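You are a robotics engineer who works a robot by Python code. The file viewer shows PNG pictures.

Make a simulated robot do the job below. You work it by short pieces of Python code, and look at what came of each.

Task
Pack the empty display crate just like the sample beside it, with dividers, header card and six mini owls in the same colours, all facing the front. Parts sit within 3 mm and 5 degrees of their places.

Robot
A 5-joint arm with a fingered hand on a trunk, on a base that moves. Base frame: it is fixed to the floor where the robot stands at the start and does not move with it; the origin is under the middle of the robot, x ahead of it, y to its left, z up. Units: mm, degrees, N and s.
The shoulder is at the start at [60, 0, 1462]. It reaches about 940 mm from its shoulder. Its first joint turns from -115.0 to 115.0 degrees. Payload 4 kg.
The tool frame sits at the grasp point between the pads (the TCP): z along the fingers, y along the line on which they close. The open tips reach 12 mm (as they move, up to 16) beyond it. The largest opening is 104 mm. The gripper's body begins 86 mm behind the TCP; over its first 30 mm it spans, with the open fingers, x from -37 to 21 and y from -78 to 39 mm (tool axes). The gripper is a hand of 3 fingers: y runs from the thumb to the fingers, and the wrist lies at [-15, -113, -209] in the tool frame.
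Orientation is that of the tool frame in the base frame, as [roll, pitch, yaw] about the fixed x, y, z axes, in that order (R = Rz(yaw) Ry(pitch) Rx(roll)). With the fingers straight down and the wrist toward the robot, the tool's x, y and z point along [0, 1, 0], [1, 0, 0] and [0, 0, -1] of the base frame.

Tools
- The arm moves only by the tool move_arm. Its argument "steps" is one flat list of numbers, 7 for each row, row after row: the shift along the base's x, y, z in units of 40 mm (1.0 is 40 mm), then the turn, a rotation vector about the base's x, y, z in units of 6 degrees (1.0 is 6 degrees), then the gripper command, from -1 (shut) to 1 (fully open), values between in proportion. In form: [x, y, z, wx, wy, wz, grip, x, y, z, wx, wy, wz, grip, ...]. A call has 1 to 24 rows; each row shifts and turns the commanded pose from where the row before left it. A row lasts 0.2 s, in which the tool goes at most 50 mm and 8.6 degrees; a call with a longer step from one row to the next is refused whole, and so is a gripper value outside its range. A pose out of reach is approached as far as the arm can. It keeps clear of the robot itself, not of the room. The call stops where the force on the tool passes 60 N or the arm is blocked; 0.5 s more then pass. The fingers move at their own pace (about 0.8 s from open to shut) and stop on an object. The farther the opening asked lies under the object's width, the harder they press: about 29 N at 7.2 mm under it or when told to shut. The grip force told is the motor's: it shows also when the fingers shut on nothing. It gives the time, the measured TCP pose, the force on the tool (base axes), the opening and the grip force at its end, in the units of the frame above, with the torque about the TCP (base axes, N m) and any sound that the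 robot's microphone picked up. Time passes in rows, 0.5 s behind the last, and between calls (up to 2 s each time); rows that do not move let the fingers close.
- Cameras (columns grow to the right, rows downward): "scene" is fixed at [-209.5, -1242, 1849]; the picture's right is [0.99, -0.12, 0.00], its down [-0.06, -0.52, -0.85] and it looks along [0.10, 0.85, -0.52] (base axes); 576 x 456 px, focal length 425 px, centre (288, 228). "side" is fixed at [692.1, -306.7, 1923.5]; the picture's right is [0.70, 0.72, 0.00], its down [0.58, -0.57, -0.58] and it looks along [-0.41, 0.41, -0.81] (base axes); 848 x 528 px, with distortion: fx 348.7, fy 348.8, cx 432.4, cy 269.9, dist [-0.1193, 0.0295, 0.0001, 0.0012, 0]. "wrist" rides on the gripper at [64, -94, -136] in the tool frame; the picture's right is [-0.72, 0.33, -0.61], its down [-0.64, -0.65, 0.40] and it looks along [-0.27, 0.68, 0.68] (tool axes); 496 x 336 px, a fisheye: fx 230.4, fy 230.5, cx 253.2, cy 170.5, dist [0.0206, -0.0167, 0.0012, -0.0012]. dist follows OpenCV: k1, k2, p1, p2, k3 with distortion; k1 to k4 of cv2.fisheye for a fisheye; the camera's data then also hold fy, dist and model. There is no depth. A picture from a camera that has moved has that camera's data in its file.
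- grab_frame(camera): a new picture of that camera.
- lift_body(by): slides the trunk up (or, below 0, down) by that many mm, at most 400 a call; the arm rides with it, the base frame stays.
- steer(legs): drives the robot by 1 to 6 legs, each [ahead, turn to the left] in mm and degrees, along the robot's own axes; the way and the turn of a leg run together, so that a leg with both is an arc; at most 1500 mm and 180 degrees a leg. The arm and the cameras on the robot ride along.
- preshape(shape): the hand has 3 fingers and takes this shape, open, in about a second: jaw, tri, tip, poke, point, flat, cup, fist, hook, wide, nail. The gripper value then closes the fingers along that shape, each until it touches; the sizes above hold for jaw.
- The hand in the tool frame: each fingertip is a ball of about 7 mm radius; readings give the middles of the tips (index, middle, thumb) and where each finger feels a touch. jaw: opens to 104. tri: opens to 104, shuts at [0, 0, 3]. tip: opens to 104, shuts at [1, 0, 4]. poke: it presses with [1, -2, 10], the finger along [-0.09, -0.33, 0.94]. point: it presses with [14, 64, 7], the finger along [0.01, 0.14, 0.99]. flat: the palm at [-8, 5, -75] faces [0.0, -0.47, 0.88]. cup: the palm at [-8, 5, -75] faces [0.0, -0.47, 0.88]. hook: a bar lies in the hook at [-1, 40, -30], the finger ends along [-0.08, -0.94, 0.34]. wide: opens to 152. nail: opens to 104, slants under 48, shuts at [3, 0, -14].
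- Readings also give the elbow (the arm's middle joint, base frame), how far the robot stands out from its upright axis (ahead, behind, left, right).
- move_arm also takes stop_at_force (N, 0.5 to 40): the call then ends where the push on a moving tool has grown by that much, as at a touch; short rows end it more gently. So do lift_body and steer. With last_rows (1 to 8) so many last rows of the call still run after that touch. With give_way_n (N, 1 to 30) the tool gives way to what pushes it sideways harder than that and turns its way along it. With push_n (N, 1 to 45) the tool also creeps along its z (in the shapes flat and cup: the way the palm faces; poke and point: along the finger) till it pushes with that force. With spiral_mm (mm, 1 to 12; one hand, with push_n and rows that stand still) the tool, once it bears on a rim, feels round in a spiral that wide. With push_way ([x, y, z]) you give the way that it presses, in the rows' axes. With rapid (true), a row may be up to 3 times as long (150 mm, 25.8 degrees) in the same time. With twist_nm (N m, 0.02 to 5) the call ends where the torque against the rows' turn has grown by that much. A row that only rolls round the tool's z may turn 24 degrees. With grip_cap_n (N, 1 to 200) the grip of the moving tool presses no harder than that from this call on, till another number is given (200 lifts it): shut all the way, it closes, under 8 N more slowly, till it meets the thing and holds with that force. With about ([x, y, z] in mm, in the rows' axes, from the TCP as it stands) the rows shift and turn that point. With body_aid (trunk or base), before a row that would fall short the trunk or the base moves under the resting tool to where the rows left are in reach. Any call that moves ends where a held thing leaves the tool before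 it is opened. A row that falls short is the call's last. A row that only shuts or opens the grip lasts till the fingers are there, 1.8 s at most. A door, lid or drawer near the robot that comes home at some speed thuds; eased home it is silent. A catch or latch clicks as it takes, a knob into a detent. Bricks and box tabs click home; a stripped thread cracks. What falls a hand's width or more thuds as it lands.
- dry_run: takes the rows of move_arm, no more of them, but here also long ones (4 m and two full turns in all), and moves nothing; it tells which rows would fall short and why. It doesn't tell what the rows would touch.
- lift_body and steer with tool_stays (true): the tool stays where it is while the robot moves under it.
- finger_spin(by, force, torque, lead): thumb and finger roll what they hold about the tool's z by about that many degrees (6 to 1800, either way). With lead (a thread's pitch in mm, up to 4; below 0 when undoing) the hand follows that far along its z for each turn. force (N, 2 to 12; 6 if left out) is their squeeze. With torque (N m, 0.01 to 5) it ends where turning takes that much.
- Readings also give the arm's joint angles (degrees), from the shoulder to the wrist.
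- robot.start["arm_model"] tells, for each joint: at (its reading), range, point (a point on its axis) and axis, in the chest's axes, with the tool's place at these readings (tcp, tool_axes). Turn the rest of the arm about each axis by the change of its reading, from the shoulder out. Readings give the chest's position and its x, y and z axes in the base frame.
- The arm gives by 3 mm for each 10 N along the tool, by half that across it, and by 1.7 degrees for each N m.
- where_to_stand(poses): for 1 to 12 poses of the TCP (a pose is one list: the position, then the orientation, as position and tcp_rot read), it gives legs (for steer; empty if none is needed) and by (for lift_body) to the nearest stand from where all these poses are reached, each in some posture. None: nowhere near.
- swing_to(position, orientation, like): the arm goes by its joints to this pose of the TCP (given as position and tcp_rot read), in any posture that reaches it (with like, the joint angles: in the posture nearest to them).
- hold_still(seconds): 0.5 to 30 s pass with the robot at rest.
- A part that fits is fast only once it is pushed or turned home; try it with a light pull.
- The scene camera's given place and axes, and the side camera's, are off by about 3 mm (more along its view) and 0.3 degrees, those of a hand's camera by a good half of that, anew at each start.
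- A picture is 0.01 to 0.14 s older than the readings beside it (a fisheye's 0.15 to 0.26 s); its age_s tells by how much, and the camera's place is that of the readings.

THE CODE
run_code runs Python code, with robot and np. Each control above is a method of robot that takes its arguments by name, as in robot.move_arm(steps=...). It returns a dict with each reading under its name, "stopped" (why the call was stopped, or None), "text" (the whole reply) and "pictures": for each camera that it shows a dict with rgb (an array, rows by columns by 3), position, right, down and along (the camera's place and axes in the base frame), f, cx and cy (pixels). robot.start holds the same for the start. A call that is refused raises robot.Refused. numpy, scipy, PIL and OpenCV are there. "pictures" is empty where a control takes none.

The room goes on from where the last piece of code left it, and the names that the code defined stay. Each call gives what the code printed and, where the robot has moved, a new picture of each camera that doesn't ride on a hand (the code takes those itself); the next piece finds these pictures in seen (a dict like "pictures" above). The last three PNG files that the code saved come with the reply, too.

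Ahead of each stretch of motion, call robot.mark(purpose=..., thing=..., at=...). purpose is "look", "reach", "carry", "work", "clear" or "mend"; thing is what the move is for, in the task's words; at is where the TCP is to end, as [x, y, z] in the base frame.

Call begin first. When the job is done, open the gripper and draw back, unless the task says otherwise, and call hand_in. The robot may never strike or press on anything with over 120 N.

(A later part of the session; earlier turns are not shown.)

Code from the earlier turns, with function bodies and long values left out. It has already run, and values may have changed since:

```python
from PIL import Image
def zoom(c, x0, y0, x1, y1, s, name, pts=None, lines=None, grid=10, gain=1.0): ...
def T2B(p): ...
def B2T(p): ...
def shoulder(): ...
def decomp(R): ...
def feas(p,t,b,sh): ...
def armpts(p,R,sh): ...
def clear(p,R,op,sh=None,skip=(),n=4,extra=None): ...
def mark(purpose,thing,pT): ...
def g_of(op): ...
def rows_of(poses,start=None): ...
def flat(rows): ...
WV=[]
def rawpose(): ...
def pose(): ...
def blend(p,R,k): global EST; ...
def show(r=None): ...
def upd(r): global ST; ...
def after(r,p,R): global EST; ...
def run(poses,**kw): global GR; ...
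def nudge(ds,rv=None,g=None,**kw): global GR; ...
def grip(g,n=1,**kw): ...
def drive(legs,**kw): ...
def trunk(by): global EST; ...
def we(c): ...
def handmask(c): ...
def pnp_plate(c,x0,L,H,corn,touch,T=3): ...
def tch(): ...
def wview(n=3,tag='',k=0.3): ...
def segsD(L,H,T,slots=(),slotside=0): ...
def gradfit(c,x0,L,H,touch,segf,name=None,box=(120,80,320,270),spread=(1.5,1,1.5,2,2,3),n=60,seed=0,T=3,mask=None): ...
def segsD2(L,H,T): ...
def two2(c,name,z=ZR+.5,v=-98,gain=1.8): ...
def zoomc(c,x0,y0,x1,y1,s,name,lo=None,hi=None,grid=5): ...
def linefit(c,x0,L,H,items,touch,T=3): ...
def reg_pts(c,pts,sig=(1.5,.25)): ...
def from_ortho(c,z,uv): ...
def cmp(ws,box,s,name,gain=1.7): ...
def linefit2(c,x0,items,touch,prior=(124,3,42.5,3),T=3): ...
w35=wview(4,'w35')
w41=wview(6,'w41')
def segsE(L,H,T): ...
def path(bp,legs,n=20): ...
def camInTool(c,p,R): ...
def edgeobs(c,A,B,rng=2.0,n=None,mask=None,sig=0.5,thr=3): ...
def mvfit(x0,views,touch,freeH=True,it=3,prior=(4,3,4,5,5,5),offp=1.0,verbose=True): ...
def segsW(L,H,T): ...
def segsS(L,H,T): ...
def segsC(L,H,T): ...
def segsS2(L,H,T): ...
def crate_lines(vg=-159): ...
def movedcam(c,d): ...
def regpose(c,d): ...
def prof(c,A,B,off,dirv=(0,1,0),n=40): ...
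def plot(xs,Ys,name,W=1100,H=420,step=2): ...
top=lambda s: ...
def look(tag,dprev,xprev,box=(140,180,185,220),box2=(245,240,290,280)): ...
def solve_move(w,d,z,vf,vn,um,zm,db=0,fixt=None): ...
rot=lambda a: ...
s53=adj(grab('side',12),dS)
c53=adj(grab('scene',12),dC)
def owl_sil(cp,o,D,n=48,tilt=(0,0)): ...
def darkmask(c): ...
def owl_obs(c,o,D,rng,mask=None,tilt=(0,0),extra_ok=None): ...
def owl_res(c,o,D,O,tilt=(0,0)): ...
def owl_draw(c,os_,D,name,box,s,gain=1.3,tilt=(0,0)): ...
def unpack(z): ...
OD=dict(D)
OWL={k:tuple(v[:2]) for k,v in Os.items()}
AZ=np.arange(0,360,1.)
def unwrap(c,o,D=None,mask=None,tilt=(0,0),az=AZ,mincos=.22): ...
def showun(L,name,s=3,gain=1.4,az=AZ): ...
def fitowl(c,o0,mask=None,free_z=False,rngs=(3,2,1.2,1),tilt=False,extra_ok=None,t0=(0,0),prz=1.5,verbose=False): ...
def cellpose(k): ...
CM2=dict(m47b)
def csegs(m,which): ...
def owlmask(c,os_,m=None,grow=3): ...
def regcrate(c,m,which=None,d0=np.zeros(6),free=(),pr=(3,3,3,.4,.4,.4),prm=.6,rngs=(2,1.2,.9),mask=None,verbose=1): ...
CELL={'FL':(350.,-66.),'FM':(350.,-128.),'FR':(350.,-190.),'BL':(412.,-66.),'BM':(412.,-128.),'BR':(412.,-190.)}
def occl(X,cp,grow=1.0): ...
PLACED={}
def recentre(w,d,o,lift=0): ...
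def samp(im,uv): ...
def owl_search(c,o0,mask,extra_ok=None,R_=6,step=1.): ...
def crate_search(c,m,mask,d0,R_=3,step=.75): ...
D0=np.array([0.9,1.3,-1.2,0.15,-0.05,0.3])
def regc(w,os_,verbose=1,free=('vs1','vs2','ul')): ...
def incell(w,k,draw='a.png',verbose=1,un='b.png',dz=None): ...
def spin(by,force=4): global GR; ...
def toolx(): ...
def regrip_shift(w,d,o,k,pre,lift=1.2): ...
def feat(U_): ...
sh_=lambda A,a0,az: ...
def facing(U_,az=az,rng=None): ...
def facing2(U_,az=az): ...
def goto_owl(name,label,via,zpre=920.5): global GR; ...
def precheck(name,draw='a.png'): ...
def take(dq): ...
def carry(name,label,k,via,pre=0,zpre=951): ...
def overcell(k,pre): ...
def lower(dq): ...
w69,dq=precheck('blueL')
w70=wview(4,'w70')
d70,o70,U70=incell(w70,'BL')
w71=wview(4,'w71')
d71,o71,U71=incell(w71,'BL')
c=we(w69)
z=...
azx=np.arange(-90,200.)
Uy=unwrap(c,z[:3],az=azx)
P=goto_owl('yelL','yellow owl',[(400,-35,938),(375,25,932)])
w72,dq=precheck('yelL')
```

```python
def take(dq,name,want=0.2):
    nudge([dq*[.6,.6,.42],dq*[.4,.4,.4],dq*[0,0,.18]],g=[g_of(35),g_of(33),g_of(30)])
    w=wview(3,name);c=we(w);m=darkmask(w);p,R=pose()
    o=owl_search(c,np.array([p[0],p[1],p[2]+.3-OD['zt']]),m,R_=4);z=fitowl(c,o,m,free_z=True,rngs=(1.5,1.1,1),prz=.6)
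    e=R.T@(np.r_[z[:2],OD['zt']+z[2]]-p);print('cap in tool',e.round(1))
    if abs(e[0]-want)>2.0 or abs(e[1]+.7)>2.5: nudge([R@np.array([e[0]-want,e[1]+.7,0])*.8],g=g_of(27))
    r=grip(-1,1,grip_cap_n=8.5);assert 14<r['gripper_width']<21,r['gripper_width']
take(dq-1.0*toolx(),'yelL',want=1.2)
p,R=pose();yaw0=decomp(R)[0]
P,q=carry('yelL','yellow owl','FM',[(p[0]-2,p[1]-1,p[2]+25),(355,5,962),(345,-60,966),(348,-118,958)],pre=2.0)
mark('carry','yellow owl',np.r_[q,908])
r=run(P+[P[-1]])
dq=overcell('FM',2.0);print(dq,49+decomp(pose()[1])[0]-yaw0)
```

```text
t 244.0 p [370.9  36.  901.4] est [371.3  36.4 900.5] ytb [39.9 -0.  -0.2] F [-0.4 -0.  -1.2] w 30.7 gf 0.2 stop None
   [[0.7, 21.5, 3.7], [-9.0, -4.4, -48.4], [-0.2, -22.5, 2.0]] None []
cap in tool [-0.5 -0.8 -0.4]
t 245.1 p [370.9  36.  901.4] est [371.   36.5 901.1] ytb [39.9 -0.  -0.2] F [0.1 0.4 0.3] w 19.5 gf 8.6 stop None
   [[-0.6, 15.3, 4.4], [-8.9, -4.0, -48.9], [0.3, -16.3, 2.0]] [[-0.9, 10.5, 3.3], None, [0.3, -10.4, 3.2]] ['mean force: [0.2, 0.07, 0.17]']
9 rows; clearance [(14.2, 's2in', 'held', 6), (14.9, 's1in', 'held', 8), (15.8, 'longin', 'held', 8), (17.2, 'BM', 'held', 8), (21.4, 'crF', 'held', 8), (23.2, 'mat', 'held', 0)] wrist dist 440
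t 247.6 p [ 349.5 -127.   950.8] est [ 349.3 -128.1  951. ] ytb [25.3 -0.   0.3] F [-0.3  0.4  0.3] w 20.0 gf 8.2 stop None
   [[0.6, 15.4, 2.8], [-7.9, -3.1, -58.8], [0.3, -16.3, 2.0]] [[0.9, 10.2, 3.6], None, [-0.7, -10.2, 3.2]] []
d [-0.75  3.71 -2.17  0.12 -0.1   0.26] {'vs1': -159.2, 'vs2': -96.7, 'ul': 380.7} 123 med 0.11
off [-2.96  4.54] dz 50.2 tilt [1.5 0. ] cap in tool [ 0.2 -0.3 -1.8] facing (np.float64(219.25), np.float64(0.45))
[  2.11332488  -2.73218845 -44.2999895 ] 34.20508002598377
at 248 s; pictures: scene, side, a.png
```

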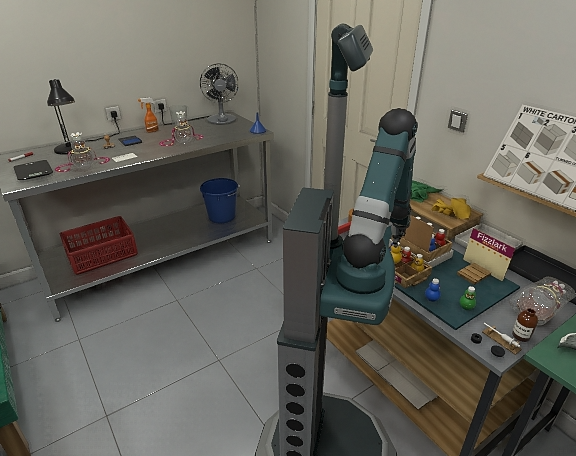

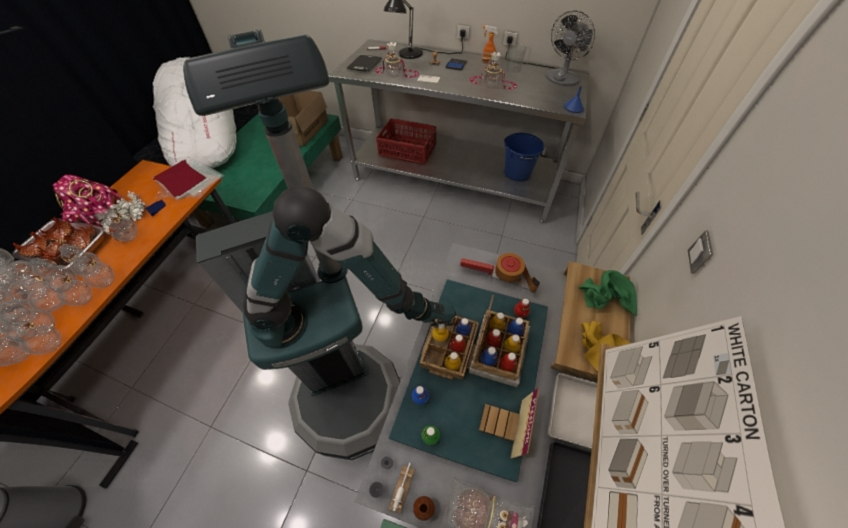

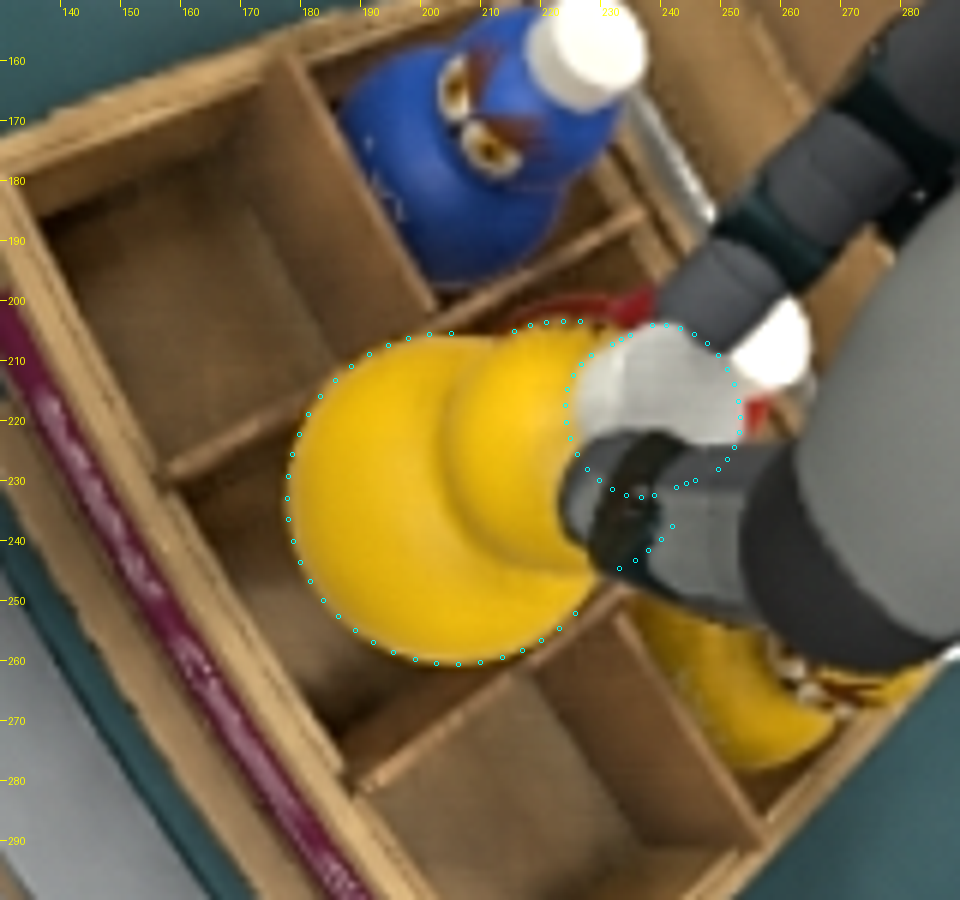

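```python
lower(dq-np.r_[0.8*toolx()[:2],0])
mark('work','yellow owl',pose()[0])
r=spin(-103)
w73=wview(4,'w73');d73,o73,U73=incell(w73,'FM');print(facing2(U73))
```

```text
t 249.1 p [ 350.7 -132.1  905.1] est [ 351.5 -131.5  906.6] ytb [24.6 -0.   0.3] F [-0.  -0.2  0.4] w 20.0 gf 8.8 stop None
   [[0.6, 15.4, 2.8], [-7.9, -3.1, -58.8], [0.3, -16.3, 2.0]] [[0.8, 10.2, 3.7], None, [-0.6, -10.4, 2.9]] []
t 258.0 p [ 350.6 -132.2  905.1] est [ 351.5 -131.5  906.6] ytb [24.6  0.   0.2] F [ 0.3 -0.4 -0.3] w 27.4 gf 0.2 stop None
   [[1.2, 19.0, 4.1], [-7.7, -2.9, -50.6], [-0.1, -19.7, 1.9]] ['fingers rolled: -102.0', 'strokes: 4'] None
d [-0.15  1.83 -2.37  0.14 -0.07  0.3 ] {'vs1': -159.2, 'vs2': -96.4, 'ul': 380.9} 122 med 0.1
FM off [0.11 0.48] dz 5.17 | tilt [0.6 0.1] | TCP [ 351.7 -128.9  904.7] cap in tool [ 1.8 -0.5 -1.3]
(np.float64(149.5), np.float64(0.96))
at 258 s; pictures: scene, side, a.png, b.png
```

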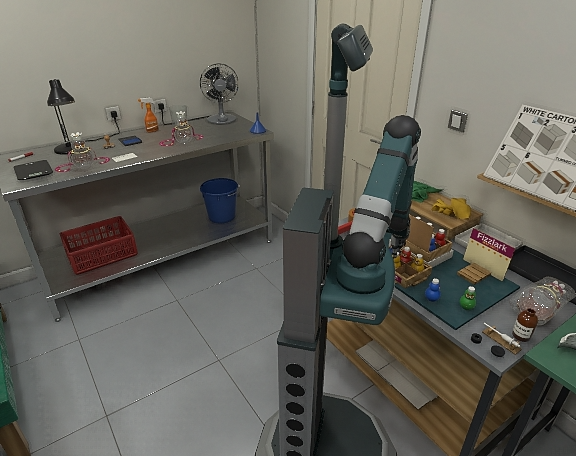

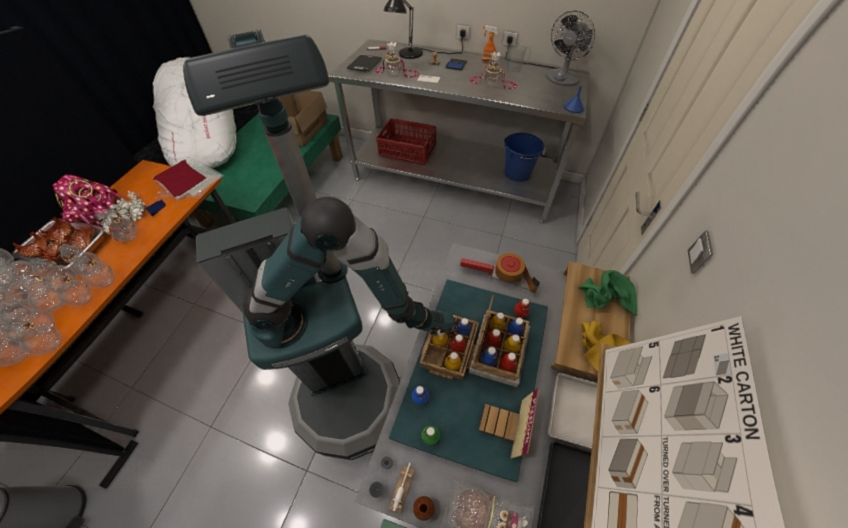

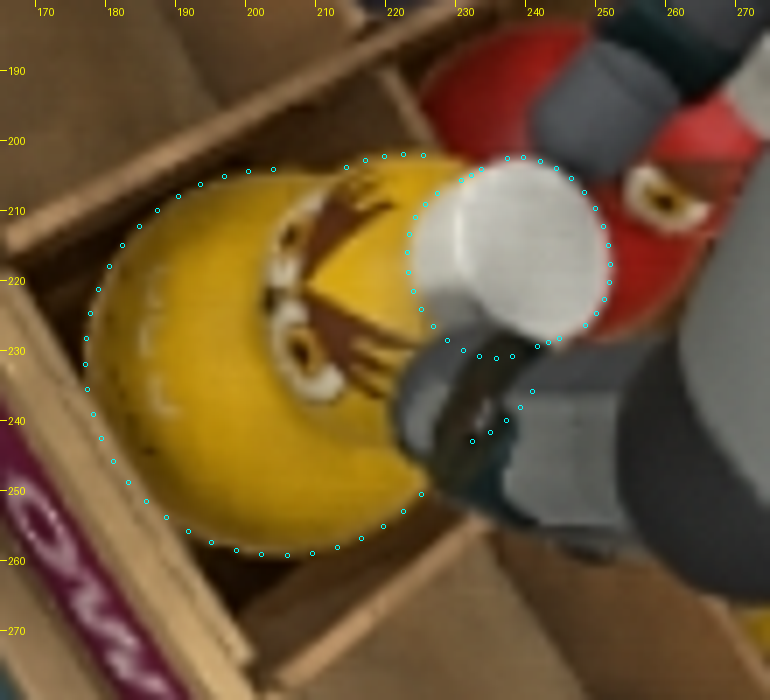

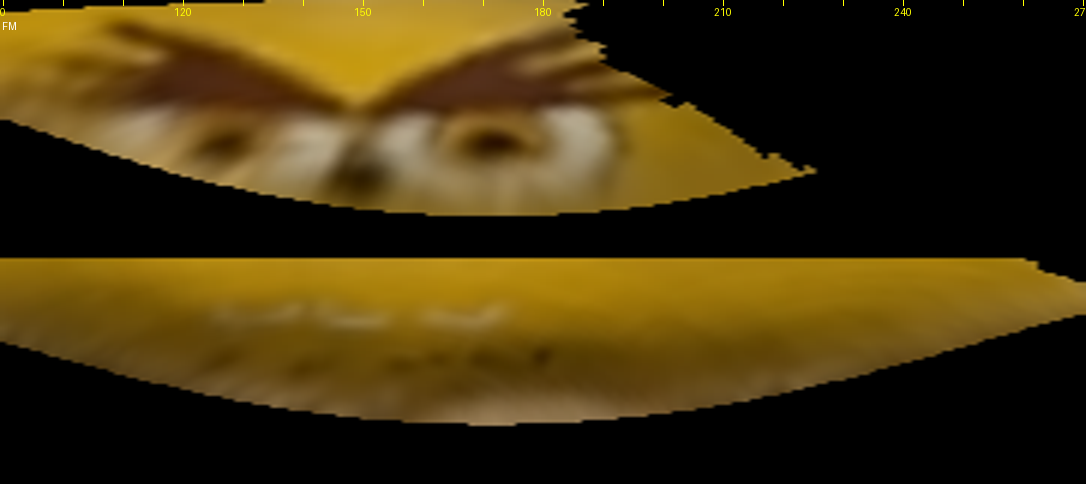

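```python
r=spin(-22)
w74=wview(4,'w74');d74,o74,U74=incell(w74,'FM');print(facing2(U74))
```

```text
t 264.9 p [ 350.6 -132.2  905.1] est [ 351.6 -131.7  906.9] ytb [24.6  0.   0.2] F [0.5 0.7 0.3] w 26.0 gf 0.0 stop None
   [[1.2, 19.0, 4.1], [-8.9, -3.3, -48.5], [-1.5, -21.9, 2.9]] ['fingers rolled: -20.0', 'strokes: 2'] None
d [-0.11  1.84 -2.54  0.16 -0.05  0.33] {'vs1': -159.2, 'vs2': -96.4, 'ul': 380.9} 119 med 0.11
FM off [ 0.13 -0.75] dz 5.27 | tilt [0.4 0.1] | TCP [ 351.7 -129.   904.6] cap in tool [ 0.8 -1.1 -1.4]
(np.float64(181.75), np.float64(0.96))
at 265 s; pictures: scene, side, a.png, b.png
```

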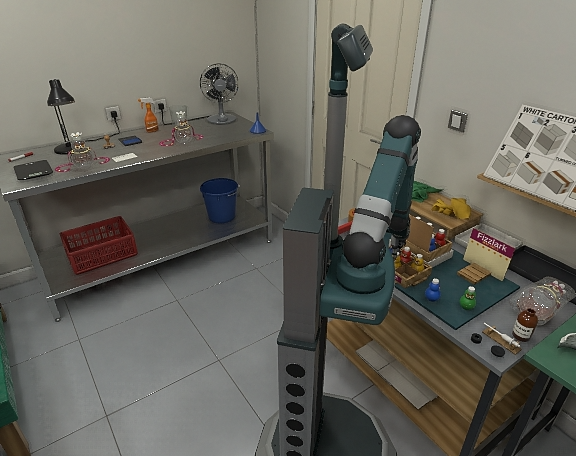

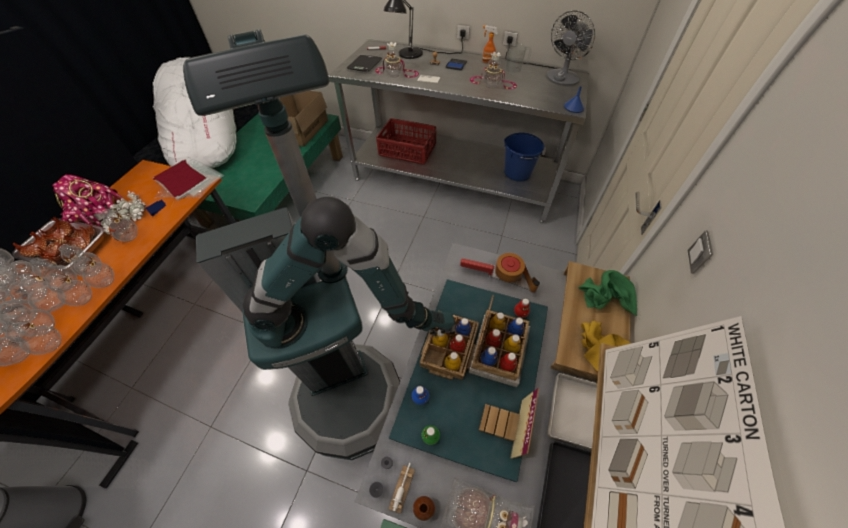

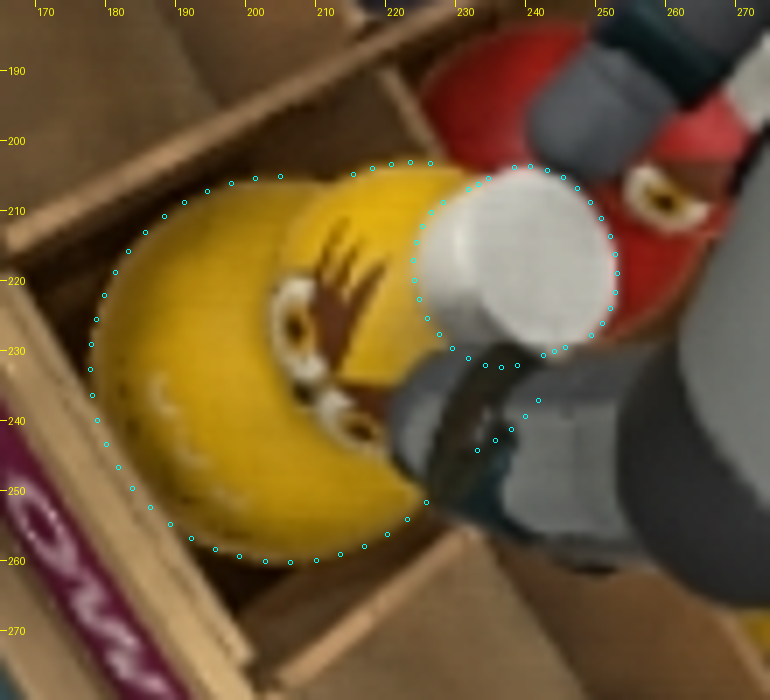

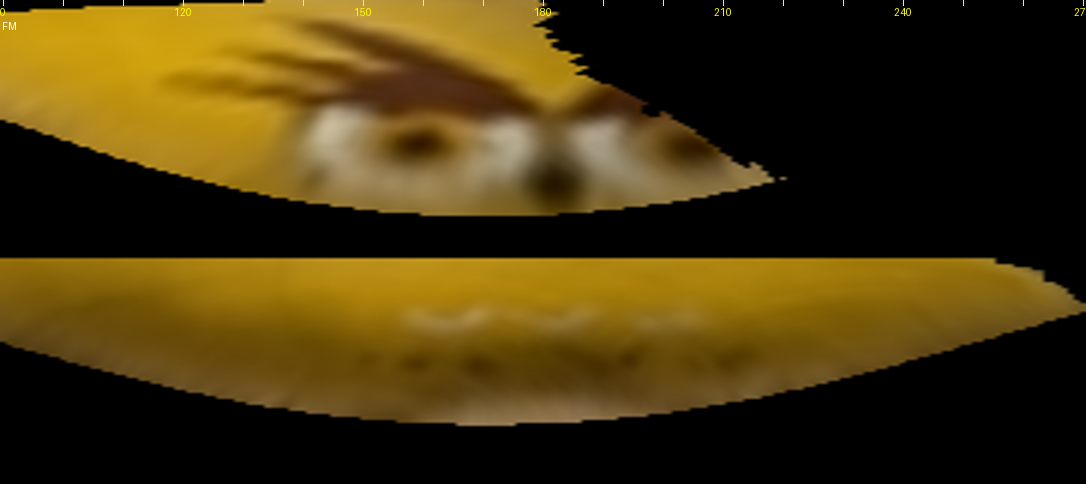

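```python
PLACED['FM']=o74;OWL['FM']=tuple(o74[:2]);PREV='yellow owl'
P=goto_owl('redL','red owl',[(358,-95,940),(385,0,950),(460,72,955),(555,74,945)])
print([np.round(q[0]) for q in P]);p=np.r_[OWL['redL'],901];R=feas(p,0,0,shoulder())[0];print(clear(p,R,30,shoulder(),skip=('redL',)),armpts(p,R,shoulder()))
print(robot.dry_run(steps=flat(rows_of(P+[(p,R,P[-1][2])])))['text'])
```

```text
11 rows; clearance [(11.5, 'redL', 'tip', 10), (30.1, 'BL', 'tip', 0), (32.5, 'FM', 'ttip', 0), (44.2, 'shdr', 'finger', 2), (44.5, 'BM', 'tip', 0), (49.1, 'sample', 'ttip', 10)] wrist dist 637
[array([ 352., -132.,  907.]), array([ 351., -132.,  915.]), array([ 353., -122.,  932.]), array([360., -85., 942.]), array([369., -48., 946.]), array([380., -11., 949.]), array([398.,  22., 952.]), array([422.,  52., 954.]), array([455.,  71., 955.]), array([493.,  73., 954.]), array([531.,  74., 949.]), array([568.,  73., 940.]), array([586.,  70., 926.]), array([592.,  69., 920.])]
[(38.4, 'shdr', 'wrist'), (45.0, 'sample', 'ttip'), (53.7, 'sowls', 'thumb'), (80.0, 'mat', 'tip')] (array([ 502.06991064,   -2.80989084, 1110.15527   ]), array([ 238.13198924, -161.18707753, 1290.28103268]), np.float64(638.9336594067914), np.float64(22.663649734716394))
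every row is in reach
fingertips at the last pose, as now bent (base frame): [[501.0, 353.0, 897.0], [498.0, 329.0, 948.0], [481.0, 317.0, 897.0]]
at 265 s; pictures: scene, side
```

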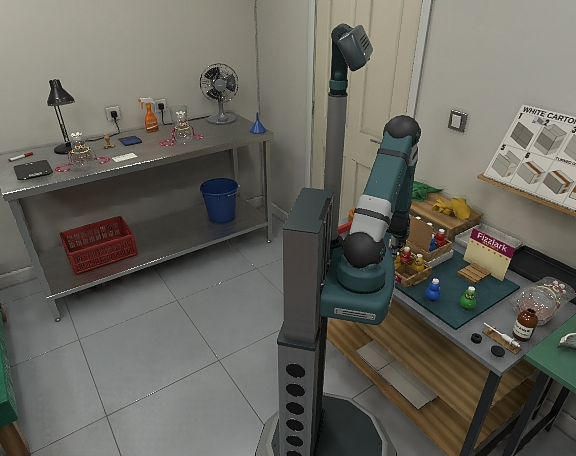

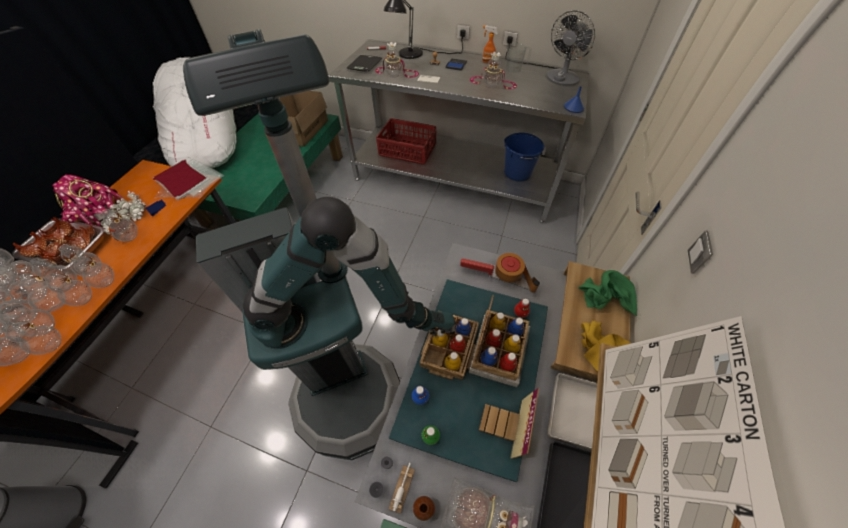

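```python
mark('reach','red owl',np.r_[OWL['redL'],901])
r=run(P+[P[-1]])
w75,dq=precheck('redL');print(dq)
Image.fromarray(np.clip(w75['f32']*1.3,0,255).astype(np.uint8)).resize((1240,840),Image.BICUBIC).save('b.png')
azx=np.arange(200,400.)
showun([(n,unwrap(c,fitowl(c,np.r_[OWL['redL'],0],rngs=(1.5,1))[:3],az=azx)) for n,c in(('s53',s53),('w35',we(w35)),('w41',we(w41)))][:1]+[('c53',unwrap(c53,fitowl(c53,np.r_[OWL['redL'],0],rngs=(1,1))[:3],az=azx))],'c.png',s=4,az=azx,gain=1.8)
```

```text
t 268.2 p [592.8  69.2 919.6] est [592.   68.7 920.3] ytb [31.1  0.1  0.2] F [ 0.   0.4 -0.3] w 34.8 gf 0.1 stop None
   [[-0.1, 24.5, 3.3], [-8.1, -3.6, -47.1], [-0.2, -26.3, 2.5]] None []
owl [ 5.9252e+02  6.8880e+01  2.3000e-01 -0.0000e+00  0.0000e+00] 58 0.13
cap in tool [-0.4 -0.3 19.3]
facing (np.float64(265.25), np.float64(0.58))
[  0.67015787  -0.32107456 -19.56889365]
at 268 s; pictures: scene, side, a.png, b.png, c.png
```

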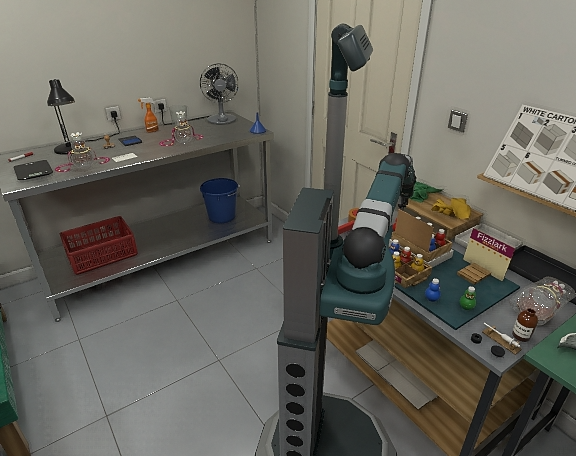

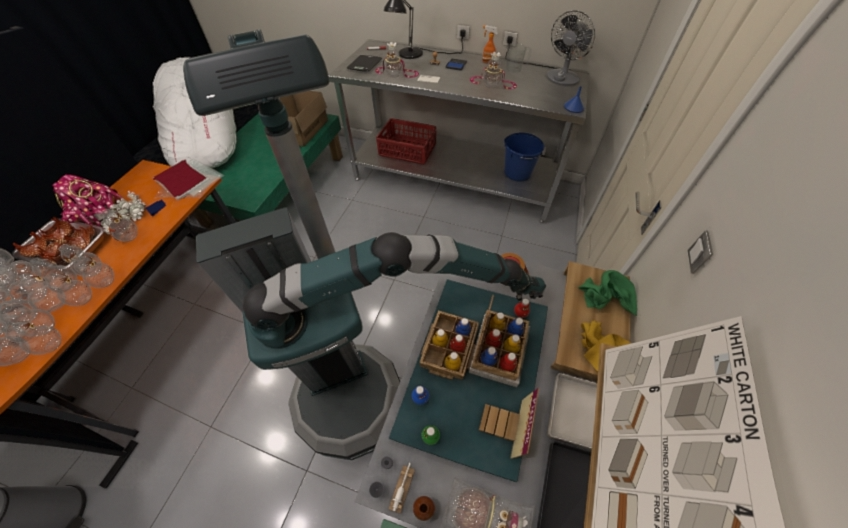

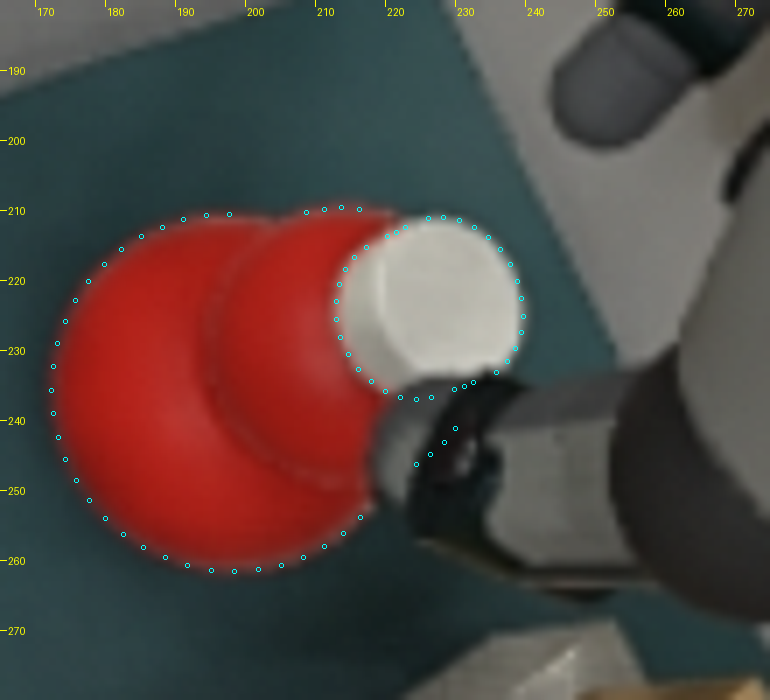

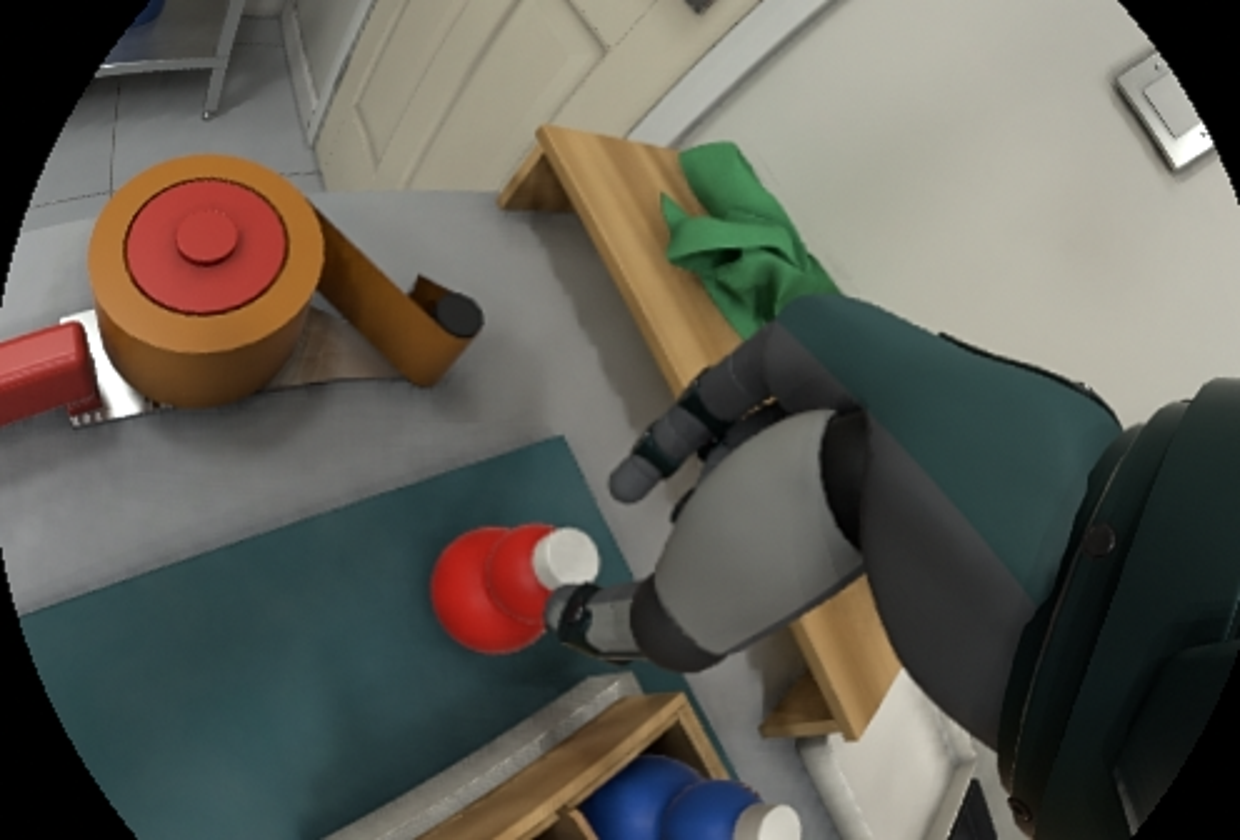

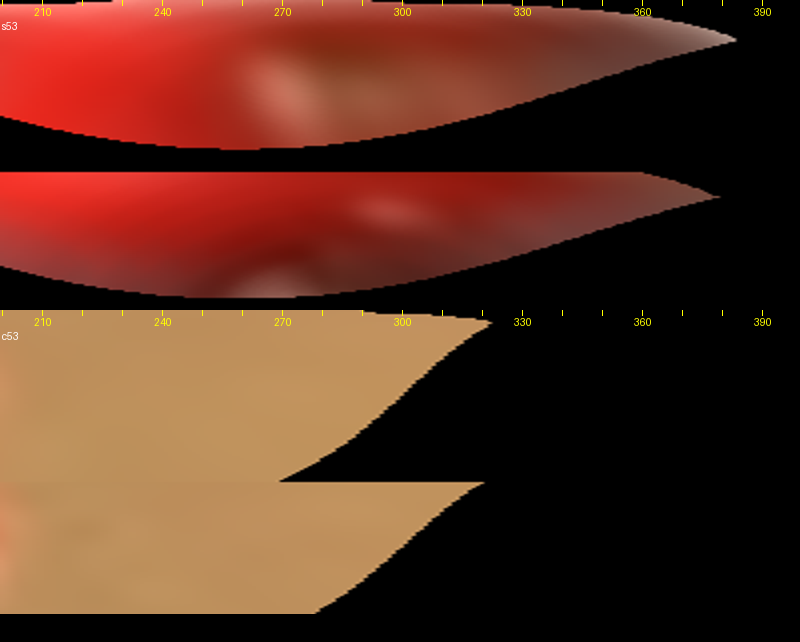

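```python
take(dq+0.6*toolx(),'redL',want=-0.4)
p,R=pose();yaw0=decomp(R)[0]
P,q=carry('redL','red owl','FL',[(p[0]-4,p[1],p[2]+20),(530,72,940),(430,58,955),(362,5,962),(349,-55,958)],pre=-1.8)
mark('carry','red owl',np.r_[q,908])
r=run(P+[P[-1]])
dq=overcell('FL',-1.8);print(dq,305+decomp(pose()[1])[0]-yaw0)
```

```text
t 269.3 p [592.6  68.7 900.1] est [592.8  69.4 900.6] ytb [31.1  0.1  0.2] F [-0.9  0.2  0.2] w 29.8 gf 0.1 stop None
   [[0.4, 18.4, 3.0], [-9.3, -3.7, -48.9], [0.7, -18.9, 2.9]] None []
cap in tool [ 1.2 -1.2 -1.1]
t 270.6 p [592.6  68.7 900.2] est [592.9  69.5 900.3] ytb [31.1  0.1  0.2] F [-0.   0.4  0.9] w 19.4 gf 8.9 stop None
   [[0.1, 14.2, 3.5], [-8.4, -2.3, -50.8], [0.8, -16.2, 2.7]] [[1.4, 9.8, 4.5], None, [0.1, -10.3, 3.2]] ['mean force: [-0.08, -0.08, 0.15]']
14 rows; clearance [(12.2, 's2in', 'held', 13), (14.5, 'longin', 'held', 13), (14.7, 'FM', 'held', 13), (17.4, 'BL', 'held', 13), (20.5, 'crL', 'held', 10), (21.2, 'mat', 'held', 0)] wrist dist 635
t 273.9 p [348.3 -67.6 950.8] est [350.4 -69.3 951. ] ytb [31.7 -0.1 -0.1] F [ 0.4 -0.3 -0.5] w 18.8 gf 8.7 stop None
   [[0.0, 14.2, 2.7], [-9.9, -1.7, -58.2], [0.8, -16.2, 2.7]] [[-0.2, 10.0, 3.4], None, [-0.3, -10.6, 2.8]] []
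d [-0.88 -0.38  0.39 -0.08  0.03  0.4 ] {'vs1': -159.0, 'vs2': -97.8, 'ul': 381.0} 61 med 0.13
off [-2.55 -2.85] dz 52.3 tilt [0.9 1.2] cap in tool [ 1.5 -0.1 -1.4] facing (np.float64(232.25), np.float64(0.4))
[  3.49155511   1.32221769 -46.4172176 ] 305.57300773415506
at 274 s; pictures: scene, side, a.png
```

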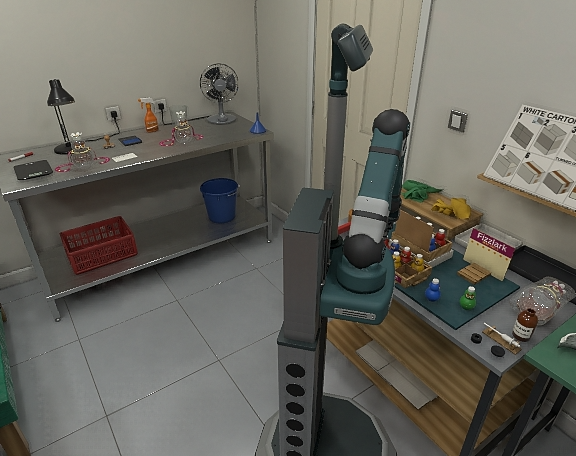

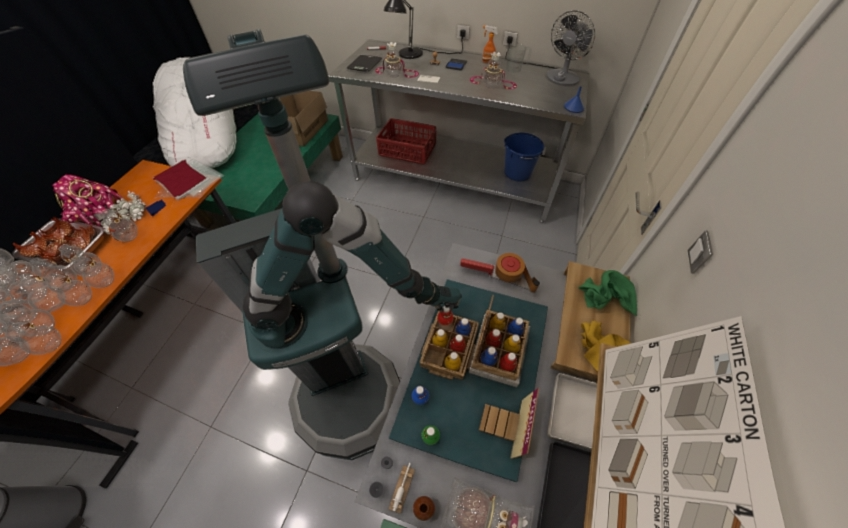

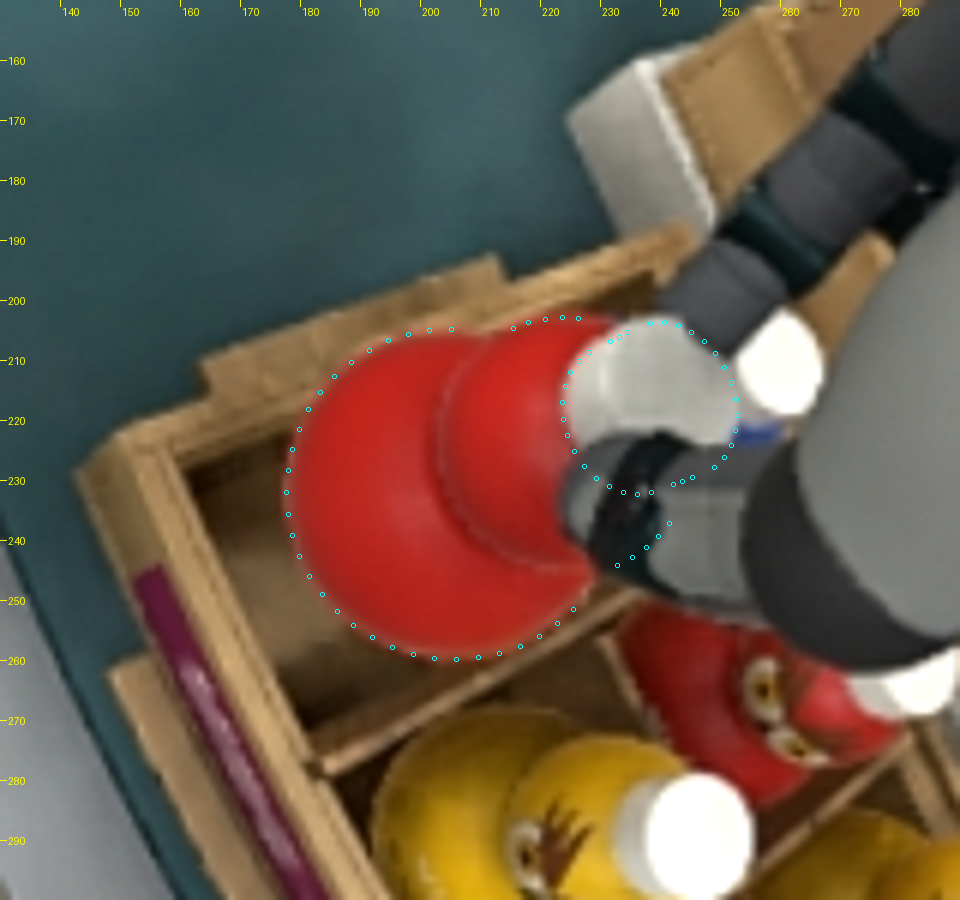

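```python
w76=WV[-1];c=we(w76);hm=darkmask(w76);p,R=pose()
CM2.update(vs2=-96.4,ul=381.0,vs1=-159.2)
mk=owlmask(movedcam(c,D0),[np.array([p[0]-1,p[1]+3,51.5])]+list(PLACED.values()),hm,grow=3)
res_=[]
for d0 in([-0.88,-0.38,0.39,-.08,.03,.4],[-1,3,-1.5,.15,-.05,.3],[-1,4,-2,.15,-.05,.3],[0,2,-1.5,.15,-.05,.3]):
    d,m=regcrate(c,CM2,d0=np.array(d0),mask=mk,rngs=(1.1,.8,.8),verbose=2,free=('vs2','ul'),pr=(3,3,3,.25,.25,.4),prm=.3);res_.append(d)
for i,n in((0,'a.png'),(1,'b.png')):
    zoom(movedcam(c,res_[i]),135,175,275,336,7,n,gain=1.6,lines=[[T2B(a),T2B(b)] for a,b in csegs(CM2,None).values()])
```

```text
d [-1.05 -1.51  0.83  0.11  0.02  0.37] {'vs2': -96.4, 'ul': 381.0} 82 med 0.22
{'vs2f1': (-1.19, 0.0), 'vs2f-1': (0.44, 0.32), 'vs1f1': (0.2, 0.65), 'vs1f-1': (0.88, 0.0), 'vs1b-1': (1.05, 0.0), 'fi0': (0.04, 0.14), 'fi1': (0.22, 0.16), 'l21': (0.22, 0.0), 'l2-1': (-0.11, 0.0), 'bi2': (-0.01, 0.06), 'fi2': (-0.33, 0.0), 's0': (-0.12, 0.16), 's1': (-0.0, 0.25), 'bo': (0.08, 0.43), 'fo': (0.0, 0.28), 'ri0': (-1.05, 0.0), 'lo0': (-0.3, 0.1), 'li0': (0.1, 0.26), 'ro1': (-0.14, 0.14), 'lo1': (-0.31, 0.14), 'li1': (0.4, 0.13)}
d [-1.94 -0.96 -1.86  0.59 -0.34  0.85] {'vs2': -96.1, 'ul': 381.0} 76 med 0.2
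{'vs2f1': (0.55, 0.22), 'vs2f-1': (-0.64, 0.0), 'vs1f-1': (-0.02, 0.42), 'vs1b-1': (0.38, 0.05), 'fi0': (0.02, 0.13), 'fi1': (0.16, 0.12), 'l21': (0.11, 0.03), 'l2-1': (-0.13, 0.01), 'bi2': (-0.01, 0.26), 'fi2': (-0.31, 0.0), 's0': (-0.25, 0.14), 's1': (-0.23, 0.08), 'bo': (-0.11, 0.17), 'fo': (0.08, 0.32), 'lo0': (0.23, 0.0), 'li0': (-0.19, 0.47), 'ro1': (-1.0, 0.05), 'ri1': (-1.15, 0.88), 'lo1': (0.74, 0.0), 'li1': (0.01, 0.0)}
d [-1.75  4.35  0.6   0.39 -0.12  0.54] {'vs2': -96.4, 'ul': 381.0} 92 med 0.12
{'vs2f1': (0.11, 0.0), 'vs2f-1': (0.0, 0.0), 'vs1f1': (-0.06, 0.4), 'vs1b1': (0.11, 0.11), 'vs1f-1': (-0.06, 0.13), 'vs1b-1': (0.16, 0.14), 'fi0': (0.02, 0.09), 'fi1': (0.06, 0.03), 'l21': (0.13, 0.08), 'l2-1': (-0.07, 0.03), 'bi2': (0.04, 0.09), 'fi2': (-0.32, 0.0), 's0': (-0.1, 0.1), 's1': (-0.03, 0.15), 'bo': (-0.01, 0.27), 'fo': (0.11, 0.28), 'lo0': (-0.5, 0.16), 'li0': (0.37, 0.04), 'ro1': (-0.04, 0.06), 'ri1': (-0.16, 0.12), 'lo1': (-0.04, 0.11)}
d [-0.96  2.1  -1.52 -0.02 -0.14  0.56] {'vs2': -96.1, 'ul': 381.1} 76 med 0.23
{'vs2f1': (0.58, 0.27), 'vs2f-1': (-0.55, 0.0), 'vs1b1': (-0.2, 0.0), 'vs1f-1': (-0.24, 0.44), 'vs1b-1': (-0.08, 0.11), 'fi0': (0.16, 0.14), 'fi1': (0.17, 0.12), 'l21': (0.21, 0.07), 'l2-1': (-0.05, 0.04), 'bi2': (-0.1, 0.05), 'fi2': (0.96, 0.0), 's0': (-0.21, 0.2), 's1': (-0.11, 0.32), 'bo': (-0.12, 0.19), 'fo': (-0.04, 0.4), 'lo0': (0.22, 0.18), 'li0': (-0.09, 0.52), 'ro1': (0.18, 0.0), 'lo1': (0.5, 0.0), 'li1': (-0.23, 0.0)}
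at 274 s; pictures: a.png, b.png
```

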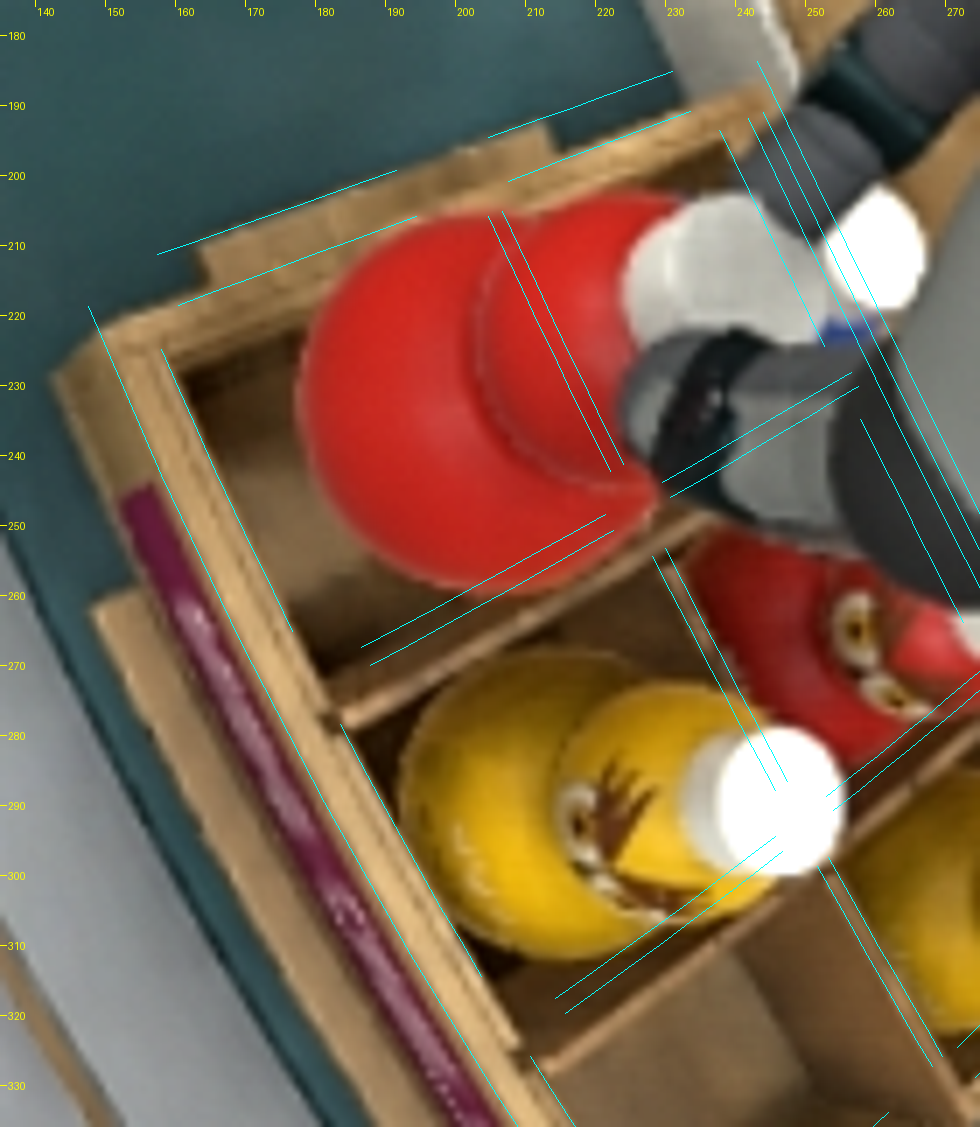

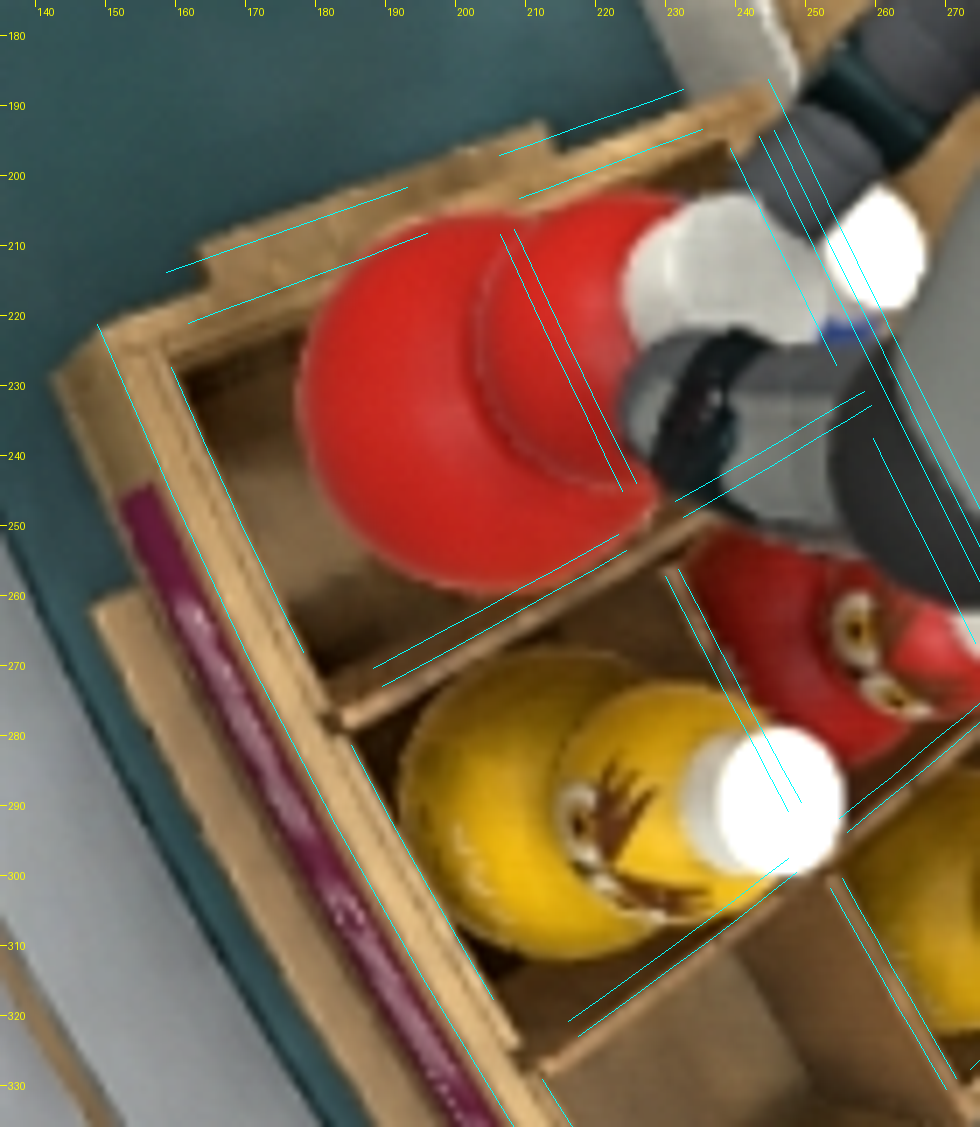

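```python
def regc(w,os_,verbose=1,free=('vs1','vs2','ul')):
    c=we(w);hm=darkmask(w);Dc=D0+[-.7,1.7,-.3,0,0,0];mk=owlmask(movedcam(c,Dc),os_,hm,grow=4)
    d=crate_search(c,CM2,mk,Dc,R_=5.25)
    d,m=regcrate(c,CM2,d0=d,mask=mk,rngs=(1.1,.8,.8),verbose=verbose,free=free,pr=(5,5,3,.25,.25,.4),prm=.4)
    return d,m,hm
def overcell(k,pre,w=None):
    w=wview(4,k) if w is None else w;c=we(w);p,R=w['pose'];o0=np.array([p[0],p[1],p[2]+.5-OD['zt']])
    d,m,hm=regc(w,[o0+[0,3.5,-1.5]]+list(PLACED.values()));cr=movedcam(c,d);p_,R_=regpose(w,d)
    o=owl_search(cr,np.array([p_[0],p_[1],p_[2]+.6-OD['zt']]),hm,R_=4);z=fitowl(cr,o,hm,free_z=True,rngs=(1.5,1.1,1),prz=.6);zt=fitowl(cr,z[:3],hm,tilt=True,rngs=(1.2,1))
    U_=unwrap(cr,zt[:3],mask=hm,tilt=zt[3:])
    print('off',(z[:2]-CELL[k]).round(2),'dz',z[2].round(1),'tilt',zt[3:].round(1),'cap in tool',(R_.T@(np.r_[zt[:2],OD['zt']+zt[2]]-p_)).round(1),'facing',facing2(U_,AZ))
    Pt,_,_,ok=owl_sil(B2T(cr['position']),z[:3],OD)
    zoom(cr,120,160,290,336,6,'a.png',gain=1.5,pts=list(T2B(Pt[ok])),lines=[[T2B(a),T2B(b)] for a,b in csegs(m,None).values()])
    return np.r_[np.array(CELL[k])-z[:2]+pre*toolx()[:2],5.9-z[2]]
dq=overcell('FL',-1.6,w76);print(dq)
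```

```text
d [-1.73  5.45  0.16  0.19 -0.13  0.5 ] {'vs1': -159.1, 'vs2': -96.3, 'ul': 381.1} 83 med 0.12
off [-2.88  4.1 ] dz 52.6 tilt [0.6 1. ] cap in tool [ 1.6 -0.3 -1.6] facing (np.float64(233.25), np.float64(0.4))
[  3.72077475  -5.45858268 -46.73911924]
at 274 s; pictures: a.png
```

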